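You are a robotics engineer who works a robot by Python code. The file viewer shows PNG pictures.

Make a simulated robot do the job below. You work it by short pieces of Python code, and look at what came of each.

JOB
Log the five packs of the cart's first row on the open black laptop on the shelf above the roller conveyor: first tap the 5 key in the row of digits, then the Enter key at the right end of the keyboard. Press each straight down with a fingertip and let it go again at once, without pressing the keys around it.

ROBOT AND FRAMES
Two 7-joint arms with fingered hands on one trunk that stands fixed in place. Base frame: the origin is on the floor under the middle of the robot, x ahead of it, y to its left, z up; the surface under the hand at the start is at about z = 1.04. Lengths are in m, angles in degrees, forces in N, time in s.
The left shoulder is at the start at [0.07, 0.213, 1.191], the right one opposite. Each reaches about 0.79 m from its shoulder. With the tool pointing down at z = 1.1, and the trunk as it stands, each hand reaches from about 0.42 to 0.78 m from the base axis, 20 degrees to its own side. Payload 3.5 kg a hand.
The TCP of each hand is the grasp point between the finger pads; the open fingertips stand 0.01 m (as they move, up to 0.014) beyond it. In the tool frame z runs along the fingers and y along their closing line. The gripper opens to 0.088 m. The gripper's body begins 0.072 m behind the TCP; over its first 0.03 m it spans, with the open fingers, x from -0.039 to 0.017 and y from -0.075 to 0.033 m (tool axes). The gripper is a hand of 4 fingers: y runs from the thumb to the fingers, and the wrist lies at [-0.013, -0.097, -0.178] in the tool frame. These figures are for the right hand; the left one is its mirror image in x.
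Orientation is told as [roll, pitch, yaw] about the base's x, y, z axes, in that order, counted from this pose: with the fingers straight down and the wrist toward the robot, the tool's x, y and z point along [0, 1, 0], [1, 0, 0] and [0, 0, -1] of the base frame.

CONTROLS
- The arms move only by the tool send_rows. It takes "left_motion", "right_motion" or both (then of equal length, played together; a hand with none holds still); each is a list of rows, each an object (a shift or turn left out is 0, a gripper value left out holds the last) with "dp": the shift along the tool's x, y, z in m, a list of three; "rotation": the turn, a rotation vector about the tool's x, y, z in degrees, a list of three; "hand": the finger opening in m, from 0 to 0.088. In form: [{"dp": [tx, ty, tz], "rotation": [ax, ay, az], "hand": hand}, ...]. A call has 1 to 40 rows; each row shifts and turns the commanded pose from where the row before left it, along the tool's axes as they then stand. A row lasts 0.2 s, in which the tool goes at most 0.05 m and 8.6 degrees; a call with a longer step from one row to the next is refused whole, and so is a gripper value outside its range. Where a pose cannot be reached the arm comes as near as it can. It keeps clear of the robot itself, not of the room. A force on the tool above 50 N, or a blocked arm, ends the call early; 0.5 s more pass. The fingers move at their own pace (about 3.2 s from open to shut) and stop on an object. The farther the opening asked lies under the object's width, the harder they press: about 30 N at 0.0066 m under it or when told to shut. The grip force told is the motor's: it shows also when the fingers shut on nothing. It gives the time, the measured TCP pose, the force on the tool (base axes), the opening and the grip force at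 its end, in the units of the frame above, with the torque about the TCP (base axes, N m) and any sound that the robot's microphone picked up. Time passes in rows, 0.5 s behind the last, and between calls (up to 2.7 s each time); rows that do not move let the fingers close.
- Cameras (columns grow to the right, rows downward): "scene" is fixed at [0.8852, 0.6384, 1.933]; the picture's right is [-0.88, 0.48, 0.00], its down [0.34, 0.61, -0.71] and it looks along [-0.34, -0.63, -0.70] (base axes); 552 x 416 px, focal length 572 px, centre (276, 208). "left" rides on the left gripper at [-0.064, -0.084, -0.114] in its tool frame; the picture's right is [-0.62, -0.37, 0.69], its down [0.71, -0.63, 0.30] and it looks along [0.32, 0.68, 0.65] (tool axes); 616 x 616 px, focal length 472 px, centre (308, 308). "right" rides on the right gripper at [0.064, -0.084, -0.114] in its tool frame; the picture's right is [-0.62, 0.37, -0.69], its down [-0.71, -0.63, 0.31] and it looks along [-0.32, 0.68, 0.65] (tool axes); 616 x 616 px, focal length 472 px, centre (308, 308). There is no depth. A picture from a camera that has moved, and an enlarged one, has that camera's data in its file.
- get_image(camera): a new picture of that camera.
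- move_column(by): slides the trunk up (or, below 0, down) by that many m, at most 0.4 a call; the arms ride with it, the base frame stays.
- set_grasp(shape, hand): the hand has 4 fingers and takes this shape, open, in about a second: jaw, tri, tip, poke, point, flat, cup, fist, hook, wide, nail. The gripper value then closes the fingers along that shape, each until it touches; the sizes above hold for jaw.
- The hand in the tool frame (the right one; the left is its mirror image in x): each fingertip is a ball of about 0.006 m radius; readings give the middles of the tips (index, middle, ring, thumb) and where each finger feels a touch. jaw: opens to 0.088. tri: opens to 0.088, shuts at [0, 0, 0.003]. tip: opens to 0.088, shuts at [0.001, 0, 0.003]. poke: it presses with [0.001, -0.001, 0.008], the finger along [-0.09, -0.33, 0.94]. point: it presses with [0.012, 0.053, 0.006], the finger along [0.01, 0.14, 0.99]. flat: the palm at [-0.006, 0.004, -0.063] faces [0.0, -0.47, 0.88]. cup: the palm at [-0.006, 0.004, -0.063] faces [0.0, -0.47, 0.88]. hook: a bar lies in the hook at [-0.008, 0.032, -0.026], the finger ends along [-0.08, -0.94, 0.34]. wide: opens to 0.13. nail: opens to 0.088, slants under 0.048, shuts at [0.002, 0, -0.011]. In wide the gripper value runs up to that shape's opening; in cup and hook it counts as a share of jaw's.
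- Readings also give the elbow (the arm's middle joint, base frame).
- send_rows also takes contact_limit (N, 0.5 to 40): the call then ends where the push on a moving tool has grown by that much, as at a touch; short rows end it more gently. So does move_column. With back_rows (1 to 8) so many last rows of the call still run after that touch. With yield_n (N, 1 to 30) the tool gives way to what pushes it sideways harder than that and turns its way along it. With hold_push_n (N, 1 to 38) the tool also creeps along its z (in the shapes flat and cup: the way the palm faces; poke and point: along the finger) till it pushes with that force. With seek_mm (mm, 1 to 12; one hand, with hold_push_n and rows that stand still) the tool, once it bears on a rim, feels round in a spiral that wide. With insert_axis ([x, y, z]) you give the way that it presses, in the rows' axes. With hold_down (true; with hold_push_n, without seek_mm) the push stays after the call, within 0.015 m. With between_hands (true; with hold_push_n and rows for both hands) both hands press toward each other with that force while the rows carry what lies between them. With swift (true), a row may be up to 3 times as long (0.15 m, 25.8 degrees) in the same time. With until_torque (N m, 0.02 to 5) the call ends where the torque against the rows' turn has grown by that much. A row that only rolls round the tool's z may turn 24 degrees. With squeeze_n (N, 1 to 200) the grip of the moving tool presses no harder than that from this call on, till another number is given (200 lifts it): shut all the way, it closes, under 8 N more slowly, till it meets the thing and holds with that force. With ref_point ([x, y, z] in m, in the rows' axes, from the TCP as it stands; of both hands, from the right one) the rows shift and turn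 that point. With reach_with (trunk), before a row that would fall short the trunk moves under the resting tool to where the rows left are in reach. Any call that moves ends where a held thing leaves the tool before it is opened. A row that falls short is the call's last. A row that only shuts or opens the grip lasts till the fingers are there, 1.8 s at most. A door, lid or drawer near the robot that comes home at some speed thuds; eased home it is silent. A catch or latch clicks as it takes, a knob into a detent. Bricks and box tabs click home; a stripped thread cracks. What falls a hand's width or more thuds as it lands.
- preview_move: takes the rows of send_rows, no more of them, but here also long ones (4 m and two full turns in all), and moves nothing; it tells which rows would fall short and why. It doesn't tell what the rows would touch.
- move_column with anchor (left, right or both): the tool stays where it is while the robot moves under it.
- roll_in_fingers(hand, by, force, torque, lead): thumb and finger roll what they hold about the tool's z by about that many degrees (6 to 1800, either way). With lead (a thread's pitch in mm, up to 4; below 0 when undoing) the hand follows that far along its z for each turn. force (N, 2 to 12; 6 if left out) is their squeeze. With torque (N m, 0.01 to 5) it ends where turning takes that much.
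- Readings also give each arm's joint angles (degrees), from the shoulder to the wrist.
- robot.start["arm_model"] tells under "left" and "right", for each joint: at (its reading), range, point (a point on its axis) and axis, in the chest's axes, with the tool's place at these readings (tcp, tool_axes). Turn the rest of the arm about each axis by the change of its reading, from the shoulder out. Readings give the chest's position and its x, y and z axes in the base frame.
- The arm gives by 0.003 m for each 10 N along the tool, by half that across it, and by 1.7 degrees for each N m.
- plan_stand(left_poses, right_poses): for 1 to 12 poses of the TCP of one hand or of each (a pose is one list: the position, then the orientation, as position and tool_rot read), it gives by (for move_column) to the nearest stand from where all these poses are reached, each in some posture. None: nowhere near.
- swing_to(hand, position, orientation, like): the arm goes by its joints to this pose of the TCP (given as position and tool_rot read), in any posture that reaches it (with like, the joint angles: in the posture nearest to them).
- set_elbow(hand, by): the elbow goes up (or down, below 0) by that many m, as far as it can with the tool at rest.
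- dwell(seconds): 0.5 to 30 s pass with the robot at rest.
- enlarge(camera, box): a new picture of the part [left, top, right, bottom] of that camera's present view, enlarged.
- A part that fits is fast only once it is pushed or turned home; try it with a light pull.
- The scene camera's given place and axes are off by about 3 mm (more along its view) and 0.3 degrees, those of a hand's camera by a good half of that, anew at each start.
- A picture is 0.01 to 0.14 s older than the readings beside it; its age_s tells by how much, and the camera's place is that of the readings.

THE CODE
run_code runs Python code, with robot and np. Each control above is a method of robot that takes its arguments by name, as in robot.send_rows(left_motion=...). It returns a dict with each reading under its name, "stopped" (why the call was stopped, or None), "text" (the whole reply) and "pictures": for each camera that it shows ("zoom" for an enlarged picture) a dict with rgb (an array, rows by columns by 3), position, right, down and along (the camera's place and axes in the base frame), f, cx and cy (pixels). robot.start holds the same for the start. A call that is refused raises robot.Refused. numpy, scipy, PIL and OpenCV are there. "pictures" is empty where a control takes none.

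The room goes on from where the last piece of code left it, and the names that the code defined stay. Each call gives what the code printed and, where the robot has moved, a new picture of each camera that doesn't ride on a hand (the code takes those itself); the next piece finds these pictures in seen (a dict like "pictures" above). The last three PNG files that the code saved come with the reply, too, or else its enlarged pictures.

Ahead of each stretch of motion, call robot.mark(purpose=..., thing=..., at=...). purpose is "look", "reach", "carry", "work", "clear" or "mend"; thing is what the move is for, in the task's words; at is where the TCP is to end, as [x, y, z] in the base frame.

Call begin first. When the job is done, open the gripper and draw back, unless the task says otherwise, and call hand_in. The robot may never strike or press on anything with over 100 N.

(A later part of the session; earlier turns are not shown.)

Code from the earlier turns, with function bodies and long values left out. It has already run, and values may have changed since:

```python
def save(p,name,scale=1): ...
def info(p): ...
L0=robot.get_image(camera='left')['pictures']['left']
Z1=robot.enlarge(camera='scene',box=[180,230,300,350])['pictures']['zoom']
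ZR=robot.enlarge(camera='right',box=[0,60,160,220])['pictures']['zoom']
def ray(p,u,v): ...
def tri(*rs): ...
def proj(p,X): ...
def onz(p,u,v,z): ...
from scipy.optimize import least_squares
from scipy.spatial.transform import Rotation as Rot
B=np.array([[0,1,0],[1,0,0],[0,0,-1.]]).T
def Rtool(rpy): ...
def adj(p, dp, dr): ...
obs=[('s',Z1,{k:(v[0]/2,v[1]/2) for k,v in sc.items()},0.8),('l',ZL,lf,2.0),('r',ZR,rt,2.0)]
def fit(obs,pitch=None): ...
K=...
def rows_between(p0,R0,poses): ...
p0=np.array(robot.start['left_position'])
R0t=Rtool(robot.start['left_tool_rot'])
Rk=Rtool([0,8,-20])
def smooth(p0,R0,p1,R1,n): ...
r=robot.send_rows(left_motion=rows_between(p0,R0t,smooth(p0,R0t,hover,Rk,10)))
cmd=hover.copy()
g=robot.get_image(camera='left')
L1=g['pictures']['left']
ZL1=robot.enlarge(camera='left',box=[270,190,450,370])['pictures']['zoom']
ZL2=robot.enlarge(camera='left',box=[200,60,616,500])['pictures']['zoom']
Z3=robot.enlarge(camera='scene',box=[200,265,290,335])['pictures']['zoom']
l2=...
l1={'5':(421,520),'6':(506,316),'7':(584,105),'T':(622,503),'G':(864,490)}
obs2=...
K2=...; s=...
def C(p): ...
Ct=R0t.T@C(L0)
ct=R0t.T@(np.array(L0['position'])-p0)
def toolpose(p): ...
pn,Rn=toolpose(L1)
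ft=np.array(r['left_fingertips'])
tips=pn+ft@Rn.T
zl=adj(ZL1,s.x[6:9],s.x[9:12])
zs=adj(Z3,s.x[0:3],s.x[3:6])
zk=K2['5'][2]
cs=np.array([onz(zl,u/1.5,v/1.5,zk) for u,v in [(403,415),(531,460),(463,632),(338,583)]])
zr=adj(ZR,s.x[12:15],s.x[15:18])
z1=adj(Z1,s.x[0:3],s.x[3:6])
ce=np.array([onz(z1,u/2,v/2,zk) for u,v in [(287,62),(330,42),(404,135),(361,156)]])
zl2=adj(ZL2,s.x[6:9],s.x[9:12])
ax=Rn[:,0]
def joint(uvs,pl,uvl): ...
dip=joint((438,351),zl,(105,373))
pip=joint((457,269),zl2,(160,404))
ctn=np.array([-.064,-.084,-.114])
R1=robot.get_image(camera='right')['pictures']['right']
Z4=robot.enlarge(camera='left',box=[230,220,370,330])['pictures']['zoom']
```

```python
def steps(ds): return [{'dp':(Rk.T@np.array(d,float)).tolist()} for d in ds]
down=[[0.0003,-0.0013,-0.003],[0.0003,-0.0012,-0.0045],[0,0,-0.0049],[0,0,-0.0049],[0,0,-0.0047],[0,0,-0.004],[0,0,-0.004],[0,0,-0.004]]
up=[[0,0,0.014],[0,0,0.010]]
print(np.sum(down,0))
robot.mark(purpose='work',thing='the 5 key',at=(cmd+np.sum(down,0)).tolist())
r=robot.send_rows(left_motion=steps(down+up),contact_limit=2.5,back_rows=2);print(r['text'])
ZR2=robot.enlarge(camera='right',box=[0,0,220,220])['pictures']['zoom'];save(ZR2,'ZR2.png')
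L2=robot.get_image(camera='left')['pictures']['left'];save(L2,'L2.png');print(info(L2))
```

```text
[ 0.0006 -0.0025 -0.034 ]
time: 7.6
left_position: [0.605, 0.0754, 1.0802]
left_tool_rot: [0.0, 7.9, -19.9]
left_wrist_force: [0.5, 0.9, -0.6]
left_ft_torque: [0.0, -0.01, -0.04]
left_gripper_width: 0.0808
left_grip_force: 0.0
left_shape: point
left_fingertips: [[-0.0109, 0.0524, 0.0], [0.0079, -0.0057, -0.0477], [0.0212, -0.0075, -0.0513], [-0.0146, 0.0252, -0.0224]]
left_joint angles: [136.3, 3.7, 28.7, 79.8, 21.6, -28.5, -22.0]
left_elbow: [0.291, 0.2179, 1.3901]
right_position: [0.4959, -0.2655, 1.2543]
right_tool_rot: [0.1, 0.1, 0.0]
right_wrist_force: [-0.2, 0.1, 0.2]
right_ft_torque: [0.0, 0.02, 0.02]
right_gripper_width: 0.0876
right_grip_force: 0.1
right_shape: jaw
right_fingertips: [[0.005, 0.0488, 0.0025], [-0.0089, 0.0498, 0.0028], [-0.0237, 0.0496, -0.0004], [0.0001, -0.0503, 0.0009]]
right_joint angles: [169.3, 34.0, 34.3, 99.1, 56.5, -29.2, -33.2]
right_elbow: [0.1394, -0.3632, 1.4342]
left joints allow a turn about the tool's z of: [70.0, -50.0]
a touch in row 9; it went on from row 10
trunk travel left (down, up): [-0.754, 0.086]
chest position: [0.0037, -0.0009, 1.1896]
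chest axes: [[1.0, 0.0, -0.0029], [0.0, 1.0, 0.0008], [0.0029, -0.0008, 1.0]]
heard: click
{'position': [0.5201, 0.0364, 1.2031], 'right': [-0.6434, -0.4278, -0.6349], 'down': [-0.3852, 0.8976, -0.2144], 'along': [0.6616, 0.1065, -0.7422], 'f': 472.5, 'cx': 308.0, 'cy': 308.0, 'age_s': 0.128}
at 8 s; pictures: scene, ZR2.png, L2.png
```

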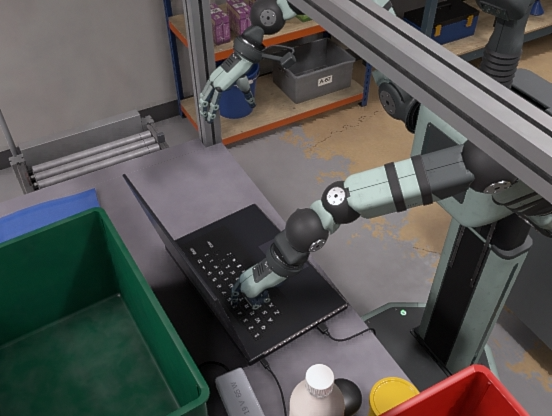

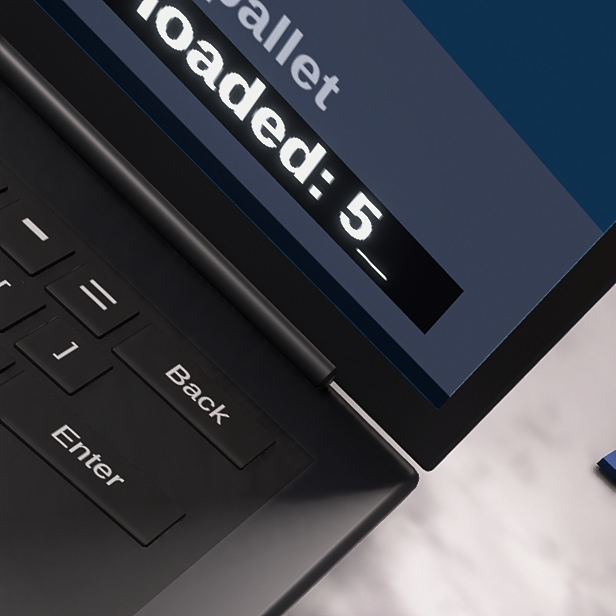

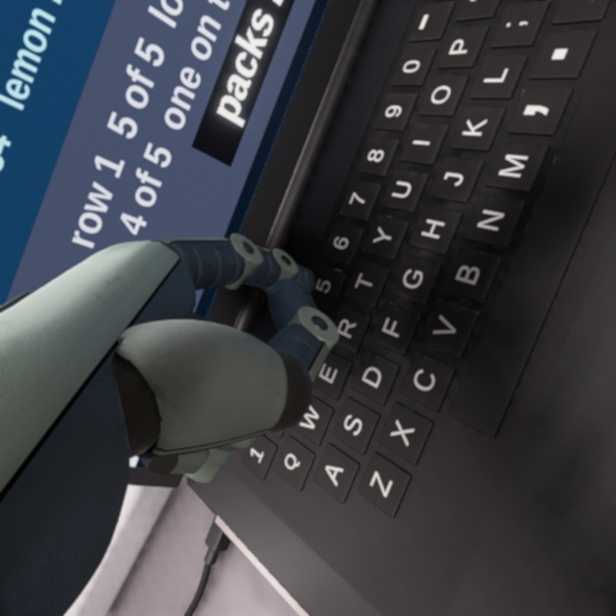

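```python
pc=np.array(L2['position'])-Rk@ctn;print(pc)
delta=np.array([-0.025,-0.164,0.013])
n=8;ps=[]
for i in range(1,n+1):
    u=i/n;sm=3*u*u-2*u**3
    ps.append((pc+np.r_[delta[:2]*sm,delta[2]*u+0.018*np.sin(np.pi*u)],Rk))
rows=rows_between(pc,Rk,ps)
t=robot.preview_move(left_motion=rows+steps([[0,0,-0.028]]))['text'];print(t)
assert 'every row is in reach' in t
robot.mark(purpose='reach',thing='the Enter key',at=(pc+delta).tolist())
r=robot.send_rows(left_motion=rows);print(r['text'])
L3=robot.get_image(camera='left')['pictures']['left'];print(info(L3))
ZL3=robot.enlarge(camera='left',box=[250,190,430,370])['pictures']['zoom'];save(ZL3,'ZL3.png',1.5)
ZR3=robot.enlarge(camera='right',box=[0,60,160,220])['pictures']['zoom'];save(ZR3,'ZR3.png')
Z5=robot.enlarge(camera='scene',box=[170,205,260,275])['pictures']['zoom'];save(Z5,'Z5.png',2)
```

```text
[0.60524637 0.07351663 1.0785189 ]
every row is in reach
left fingertips at the last pose, as now bent (base frame): [[0.625, -0.117, 1.057], [0.583, -0.081, 1.112], [0.586, -0.069, 1.117], [0.601, -0.113, 1.083]]
time: 9.7
left_position: [0.5811, -0.0898, 1.0924]
left_tool_rot: [0.0, 8.0, -19.8]
left_wrist_force: [0.3, 0.1, 0.1]
left_ft_torque: [0.0, -0.01, -0.03]
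left_gripper_width: 0.0808
left_grip_force: 0.0
left_shape: point
left_fingertips: [[-0.0109, 0.0524, 0.0], [0.0079, -0.0057, -0.0477], [0.0212, -0.0075, -0.0513], [-0.0146, 0.0252, -0.0224]]
left_joint angles: [133.5, -17.7, 36.5, 63.5, 27.5, -36.0, -9.1]
left_elbow: [0.2849, 0.1083, 1.365]
right_position: [0.4962, -0.2656, 1.2541]
right_tool_rot: [0.1, 0.1, 0.0]
right_wrist_force: [0.8, -0.3, -0.2]
right_ft_torque: [-0.02, 0.01, -0.03]
right_gripper_width: 0.0876
right_grip_force: 0.1
right_shape: jaw
right_fingertips: [[0.005, 0.0488, 0.0025], [-0.0089, 0.0498, 0.0028], [-0.0237, 0.0496, -0.0004], [0.0001, -0.0503, 0.0009]]
right_joint angles: [169.3, 33.9, 34.4, 99.1, 56.5, -29.2, -33.1]
right_elbow: [0.1413, -0.3629, 1.435]
left joints allow a turn about the tool's z of: [70.0, 0.0]
trunk travel left (down, up): [-0.754, 0.086]
chest position: [0.0033, -0.002, 1.1902]
chest axes: [[1.0, 0.0, -0.0031], [0.0, 1.0, 0.0015], [0.0031, -0.0015, 1.0]]
{'position': [0.4968, -0.129, 1.2161], 'right': [-0.646, -0.4269, -0.6328], 'down': [-0.3844, 0.8982, -0.2135], 'along': [0.6594, 0.1053, -0.7443], 'f': 472.5, 'cx': 308.0, 'cy': 308.0, 'age_s': 0.124}
at 10 s; pictures: scene, ZL3.png, ZR3.png, Z5.png
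```

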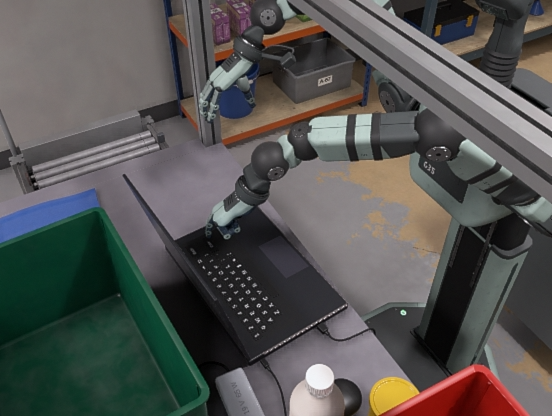

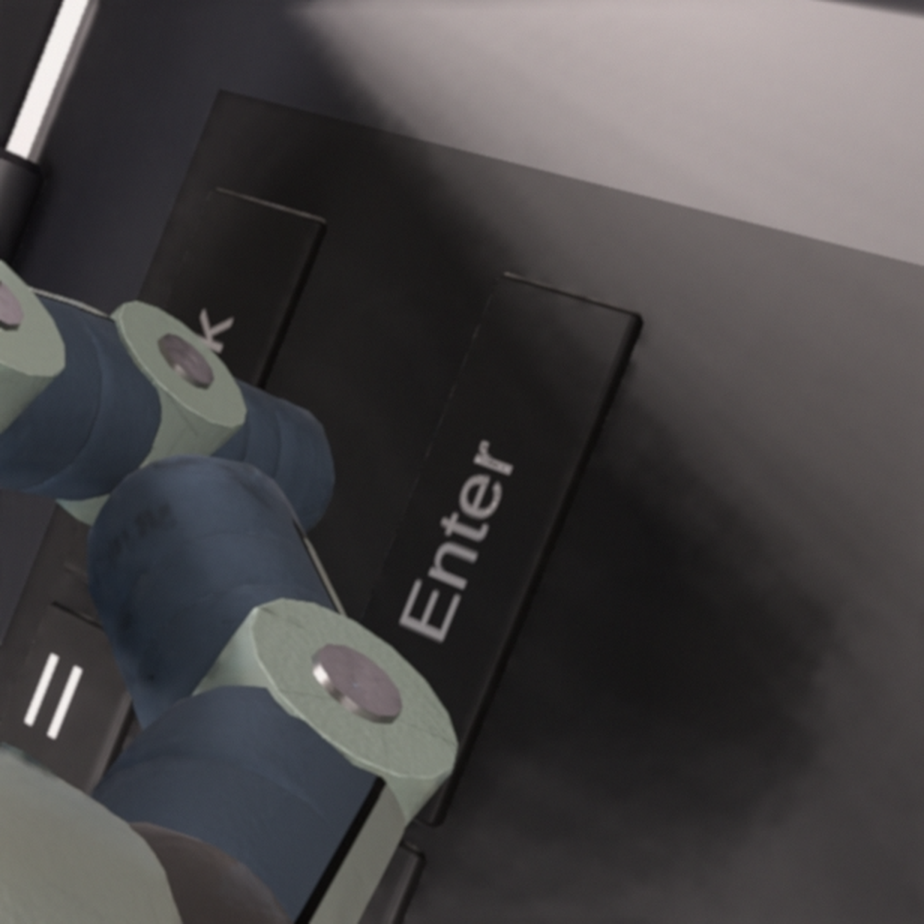

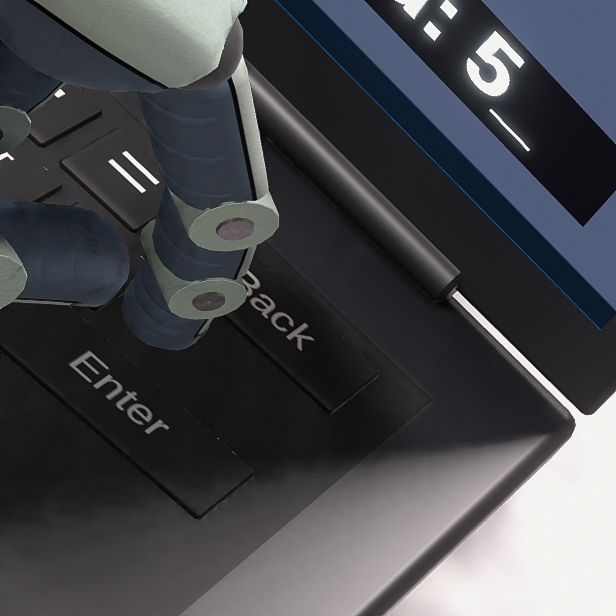

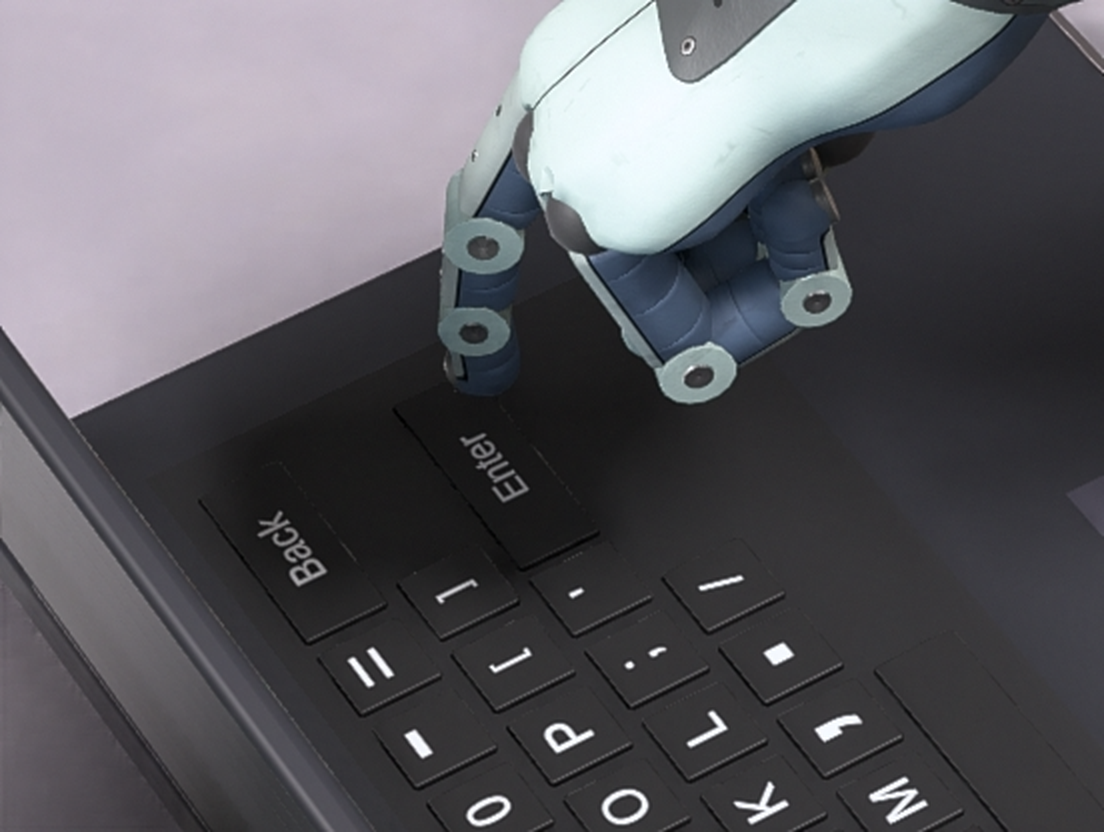

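```python
a=adj(ZL3,s.x[6:9],s.x[9:12]);b=adj(Z5,s.x[0:3],s.x[3:6]);c=adj(ZR3,s.x[12:15],s.x[15:18])
e,er=tri(ray(a,458/1.5,541/1.5),ray(b,496/2,468/2),ray(c,119,394));print('enter',e.round(4),np.round(er,4))
tb,er=tri(ray(a,250/1.5,457/1.5),ray(b,484/2,356/2),ray(c,167,308));print('tip',tb.round(4),np.round(er,4),(tb-e).round(4))
print('hand camera only',onz(a,458/1.5,541/1.5,zk).round(4))
```

```text
enter [ 0.6258 -0.1166  1.0576] [0.0015 0.0009 0.0008]
tip [ 0.6252 -0.1166  1.0856] [0.0016 0.0007 0.0011] [-0.0006 -0.      0.028 ]
hand camera only [ 0.6265 -0.118   1.0575]
at 10 s; pictures: none, as the robot has not moved
```

```python
pc=np.array(L3['position'])-Rk@ctn
down=[[0.0005,0,-0.0047],[0,0,-0.0049],[0,0,-0.0048],[0,0,-0.004],[0,0,-0.004],[0,0,-0.004]]
up=[[0,0,0.014],[0,0,0.025]]
robot.mark(purpose='work',thing='the Enter key',at=(pc+np.sum(down,0)).tolist())
r=robot.send_rows(left_motion=steps(down+up),contact_limit=2.5,back_rows=2);print(r['text'])
ZR4=robot.enlarge(camera='right',box=[0,0,260,260])['pictures']['zoom'];save(ZR4,'ZR4.png')
L4=robot.get_image(camera='left')['pictures']['left'];save(L4,'L4.png');print(info(L4))
```

```text
time: 12.3
left_position: [0.5798, -0.0892, 1.0941]
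left_tool_rot: [0.0, 8.0, -19.8]
left_wrist_force: [0.7, 0.2, -0.1]
left_ft_torque: [-0.02, 0.03, 0.01]
left_gripper_width: 0.0
left_grip_force: 0.1
left_shape: point
left_fingertips: [[-0.0116, 0.0528, 0.0003], [0.0079, -0.0057, -0.0477], [0.0212, -0.0075, -0.0513], [-0.0146, 0.0252, -0.0224]]
left_joint angles: [133.3, -17.0, 38.5, 63.4, 30.1, -35.5, -11.0]
left_elbow: [0.2863, 0.1101, 1.3622]
right_position: [0.4965, -0.2649, 1.253]
right_tool_rot: [0.1, 0.1, 0.0]
right_wrist_force: [0.4, -0.5, -0.7]
right_ft_torque: [0.03, 0.04, 0.0]
right_gripper_width: 0.0876
right_grip_force: 0.1
right_shape: jaw
right_fingertips: [[0.005, 0.0488, 0.0025], [-0.0089, 0.0498, 0.0028], [-0.0237, 0.0496, -0.0004], [0.0001, -0.0503, 0.0009]]
right_joint angles: [169.3, 33.9, 34.4, 99.0, 56.5, -29.2, -33.1]
right_elbow: [0.139, -0.3632, 1.4376]
left joints allow a turn about the tool's z of: [70.0, 0.0]
a touch in row 7; it went on from row 8
trunk travel left (down, up): [-0.754, 0.086]
chest position: [0.0039, -0.0012, 1.1907]
chest axes: [[1.0, 0.0, -0.0025], [0.0, 1.0, 0.0015], [0.0025, -0.0015, 1.0]]
heard: click
{'position': [0.4943, -0.1273, 1.2191], 'right': [-0.6439, -0.4267, -0.635], 'down': [-0.3841, 0.8982, -0.214], 'along': [0.6616, 0.1061, -0.7423], 'f': 472.5, 'cx': 308.0, 'cy': 308.0, 'age_s': 0.123}
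at 12 s; pictures: scene, ZR4.png, L4.png
```

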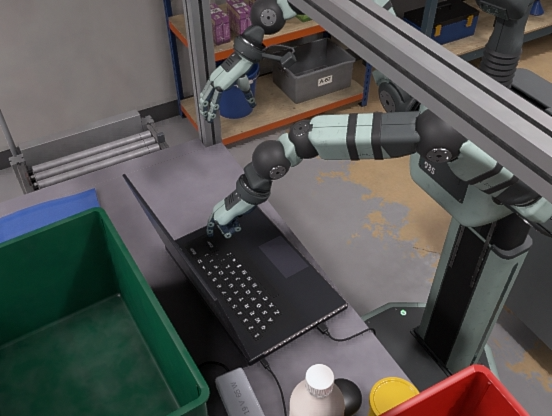

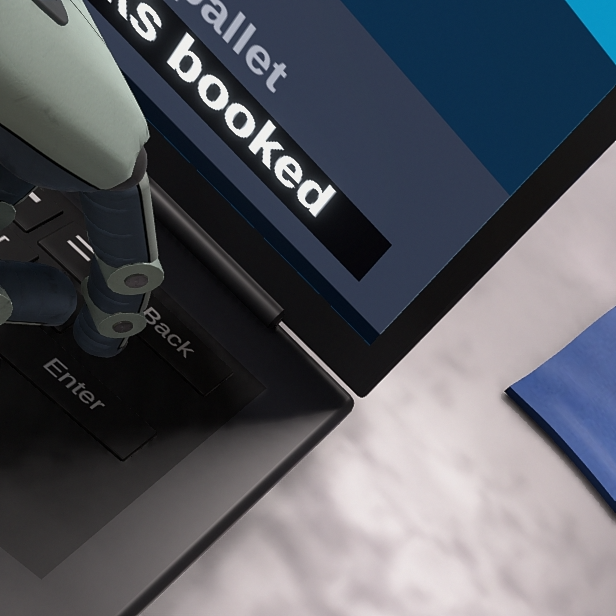

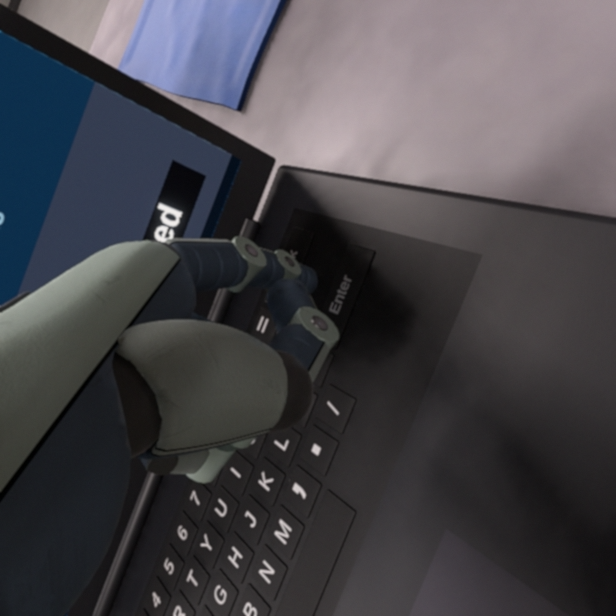

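```python
pc=np.array(L4['position'])-Rk@ctn
pe=np.array([0.53,0.08,1.25])
rows=rows_between(pc,Rk,smooth(pc,Rk,pe,Rk,9))
t=robot.preview_move(left_motion=rows)['text'];print(t)
assert 'every row is in reach' in t
robot.mark(purpose='clear',thing='the laptop',at=pe.tolist())
r=robot.send_rows(left_motion=rows);print(r['stopped'])
r=robot.set_grasp(shape='jaw',hand='left');print(r['text'])
L5=robot.get_image(camera='left')['pictures']['left'];save(L5,'L5.png')
Z6=robot.enlarge(camera='scene',box=[160,200,360,380])['pictures']['zoom'];save(Z6,'Z6.png')
```

```text
every row is in reach
left fingertips at the last pose, as now bent (base frame): [[0.574, 0.053, 1.242], [0.533, 0.089, 1.297], [0.536, 0.101, 1.302], [0.552, 0.057, 1.268]]
None
time: 15.7
left_position: [0.5298, 0.0833, 1.2499]
left_tool_rot: [-0.1, 8.1, -19.8]
left_wrist_force: [0.3, -0.4, 0.2]
left_ft_torque: [0.0, -0.06, 0.01]
left_gripper_width: 0.0783
left_grip_force: 0.0
left_shape: jaw
left_fingertips: [[-0.0053, 0.0496, 0.002], [0.0091, 0.0458, 0.0027], [0.0233, 0.043, 0.0017], [-0.0009, -0.0462, 0.0019]]
left_joint angles: [158.8, 6.8, 33.2, 82.5, 30.1, -48.2, -23.2]
left_elbow: [0.1993, 0.23, 1.4585]
right_position: [0.4962, -0.2634, 1.2542]
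right_tool_rot: [0.1, 0.1, 0.0]
right_wrist_force: [-0.3, 0.1, 1.0]
right_ft_torque: [0.02, 0.0, 0.03]
right_gripper_width: 0.0876
right_grip_force: 0.1
right_shape: jaw
right_fingertips: [[0.005, 0.0488, 0.0025], [-0.0089, 0.0498, 0.0028], [-0.0237, 0.0496, -0.0004], [0.0001, -0.0503, 0.0009]]
right_joint angles: [169.2, 33.9, 34.3, 98.9, 56.4, -29.2, -33.2]
right_elbow: [0.1402, -0.3655, 1.4357]
trunk travel left (down, up): [-0.754, 0.086]
chest position: [0.0042, -0.0005, 1.1902]
chest axes: [[1.0, 0.0, -0.0027], [0.0, 1.0, 0.0007], [0.0027, -0.0007, 1.0]]
at 17 s; pictures: scene, L5.png, Z6.png
```

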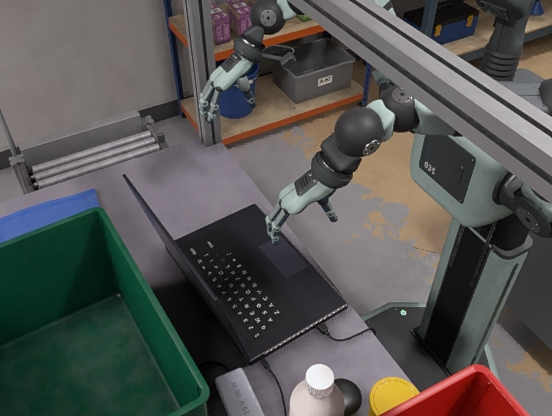

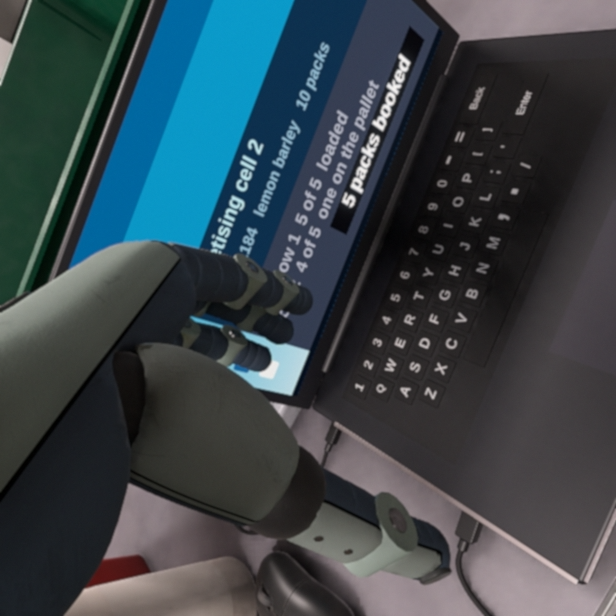

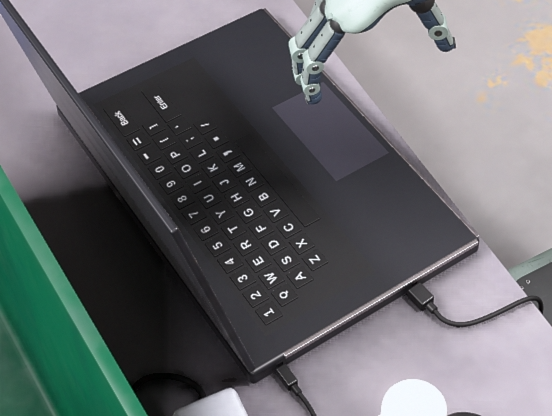

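Request:
hand_in()

```text
Handed in.
```

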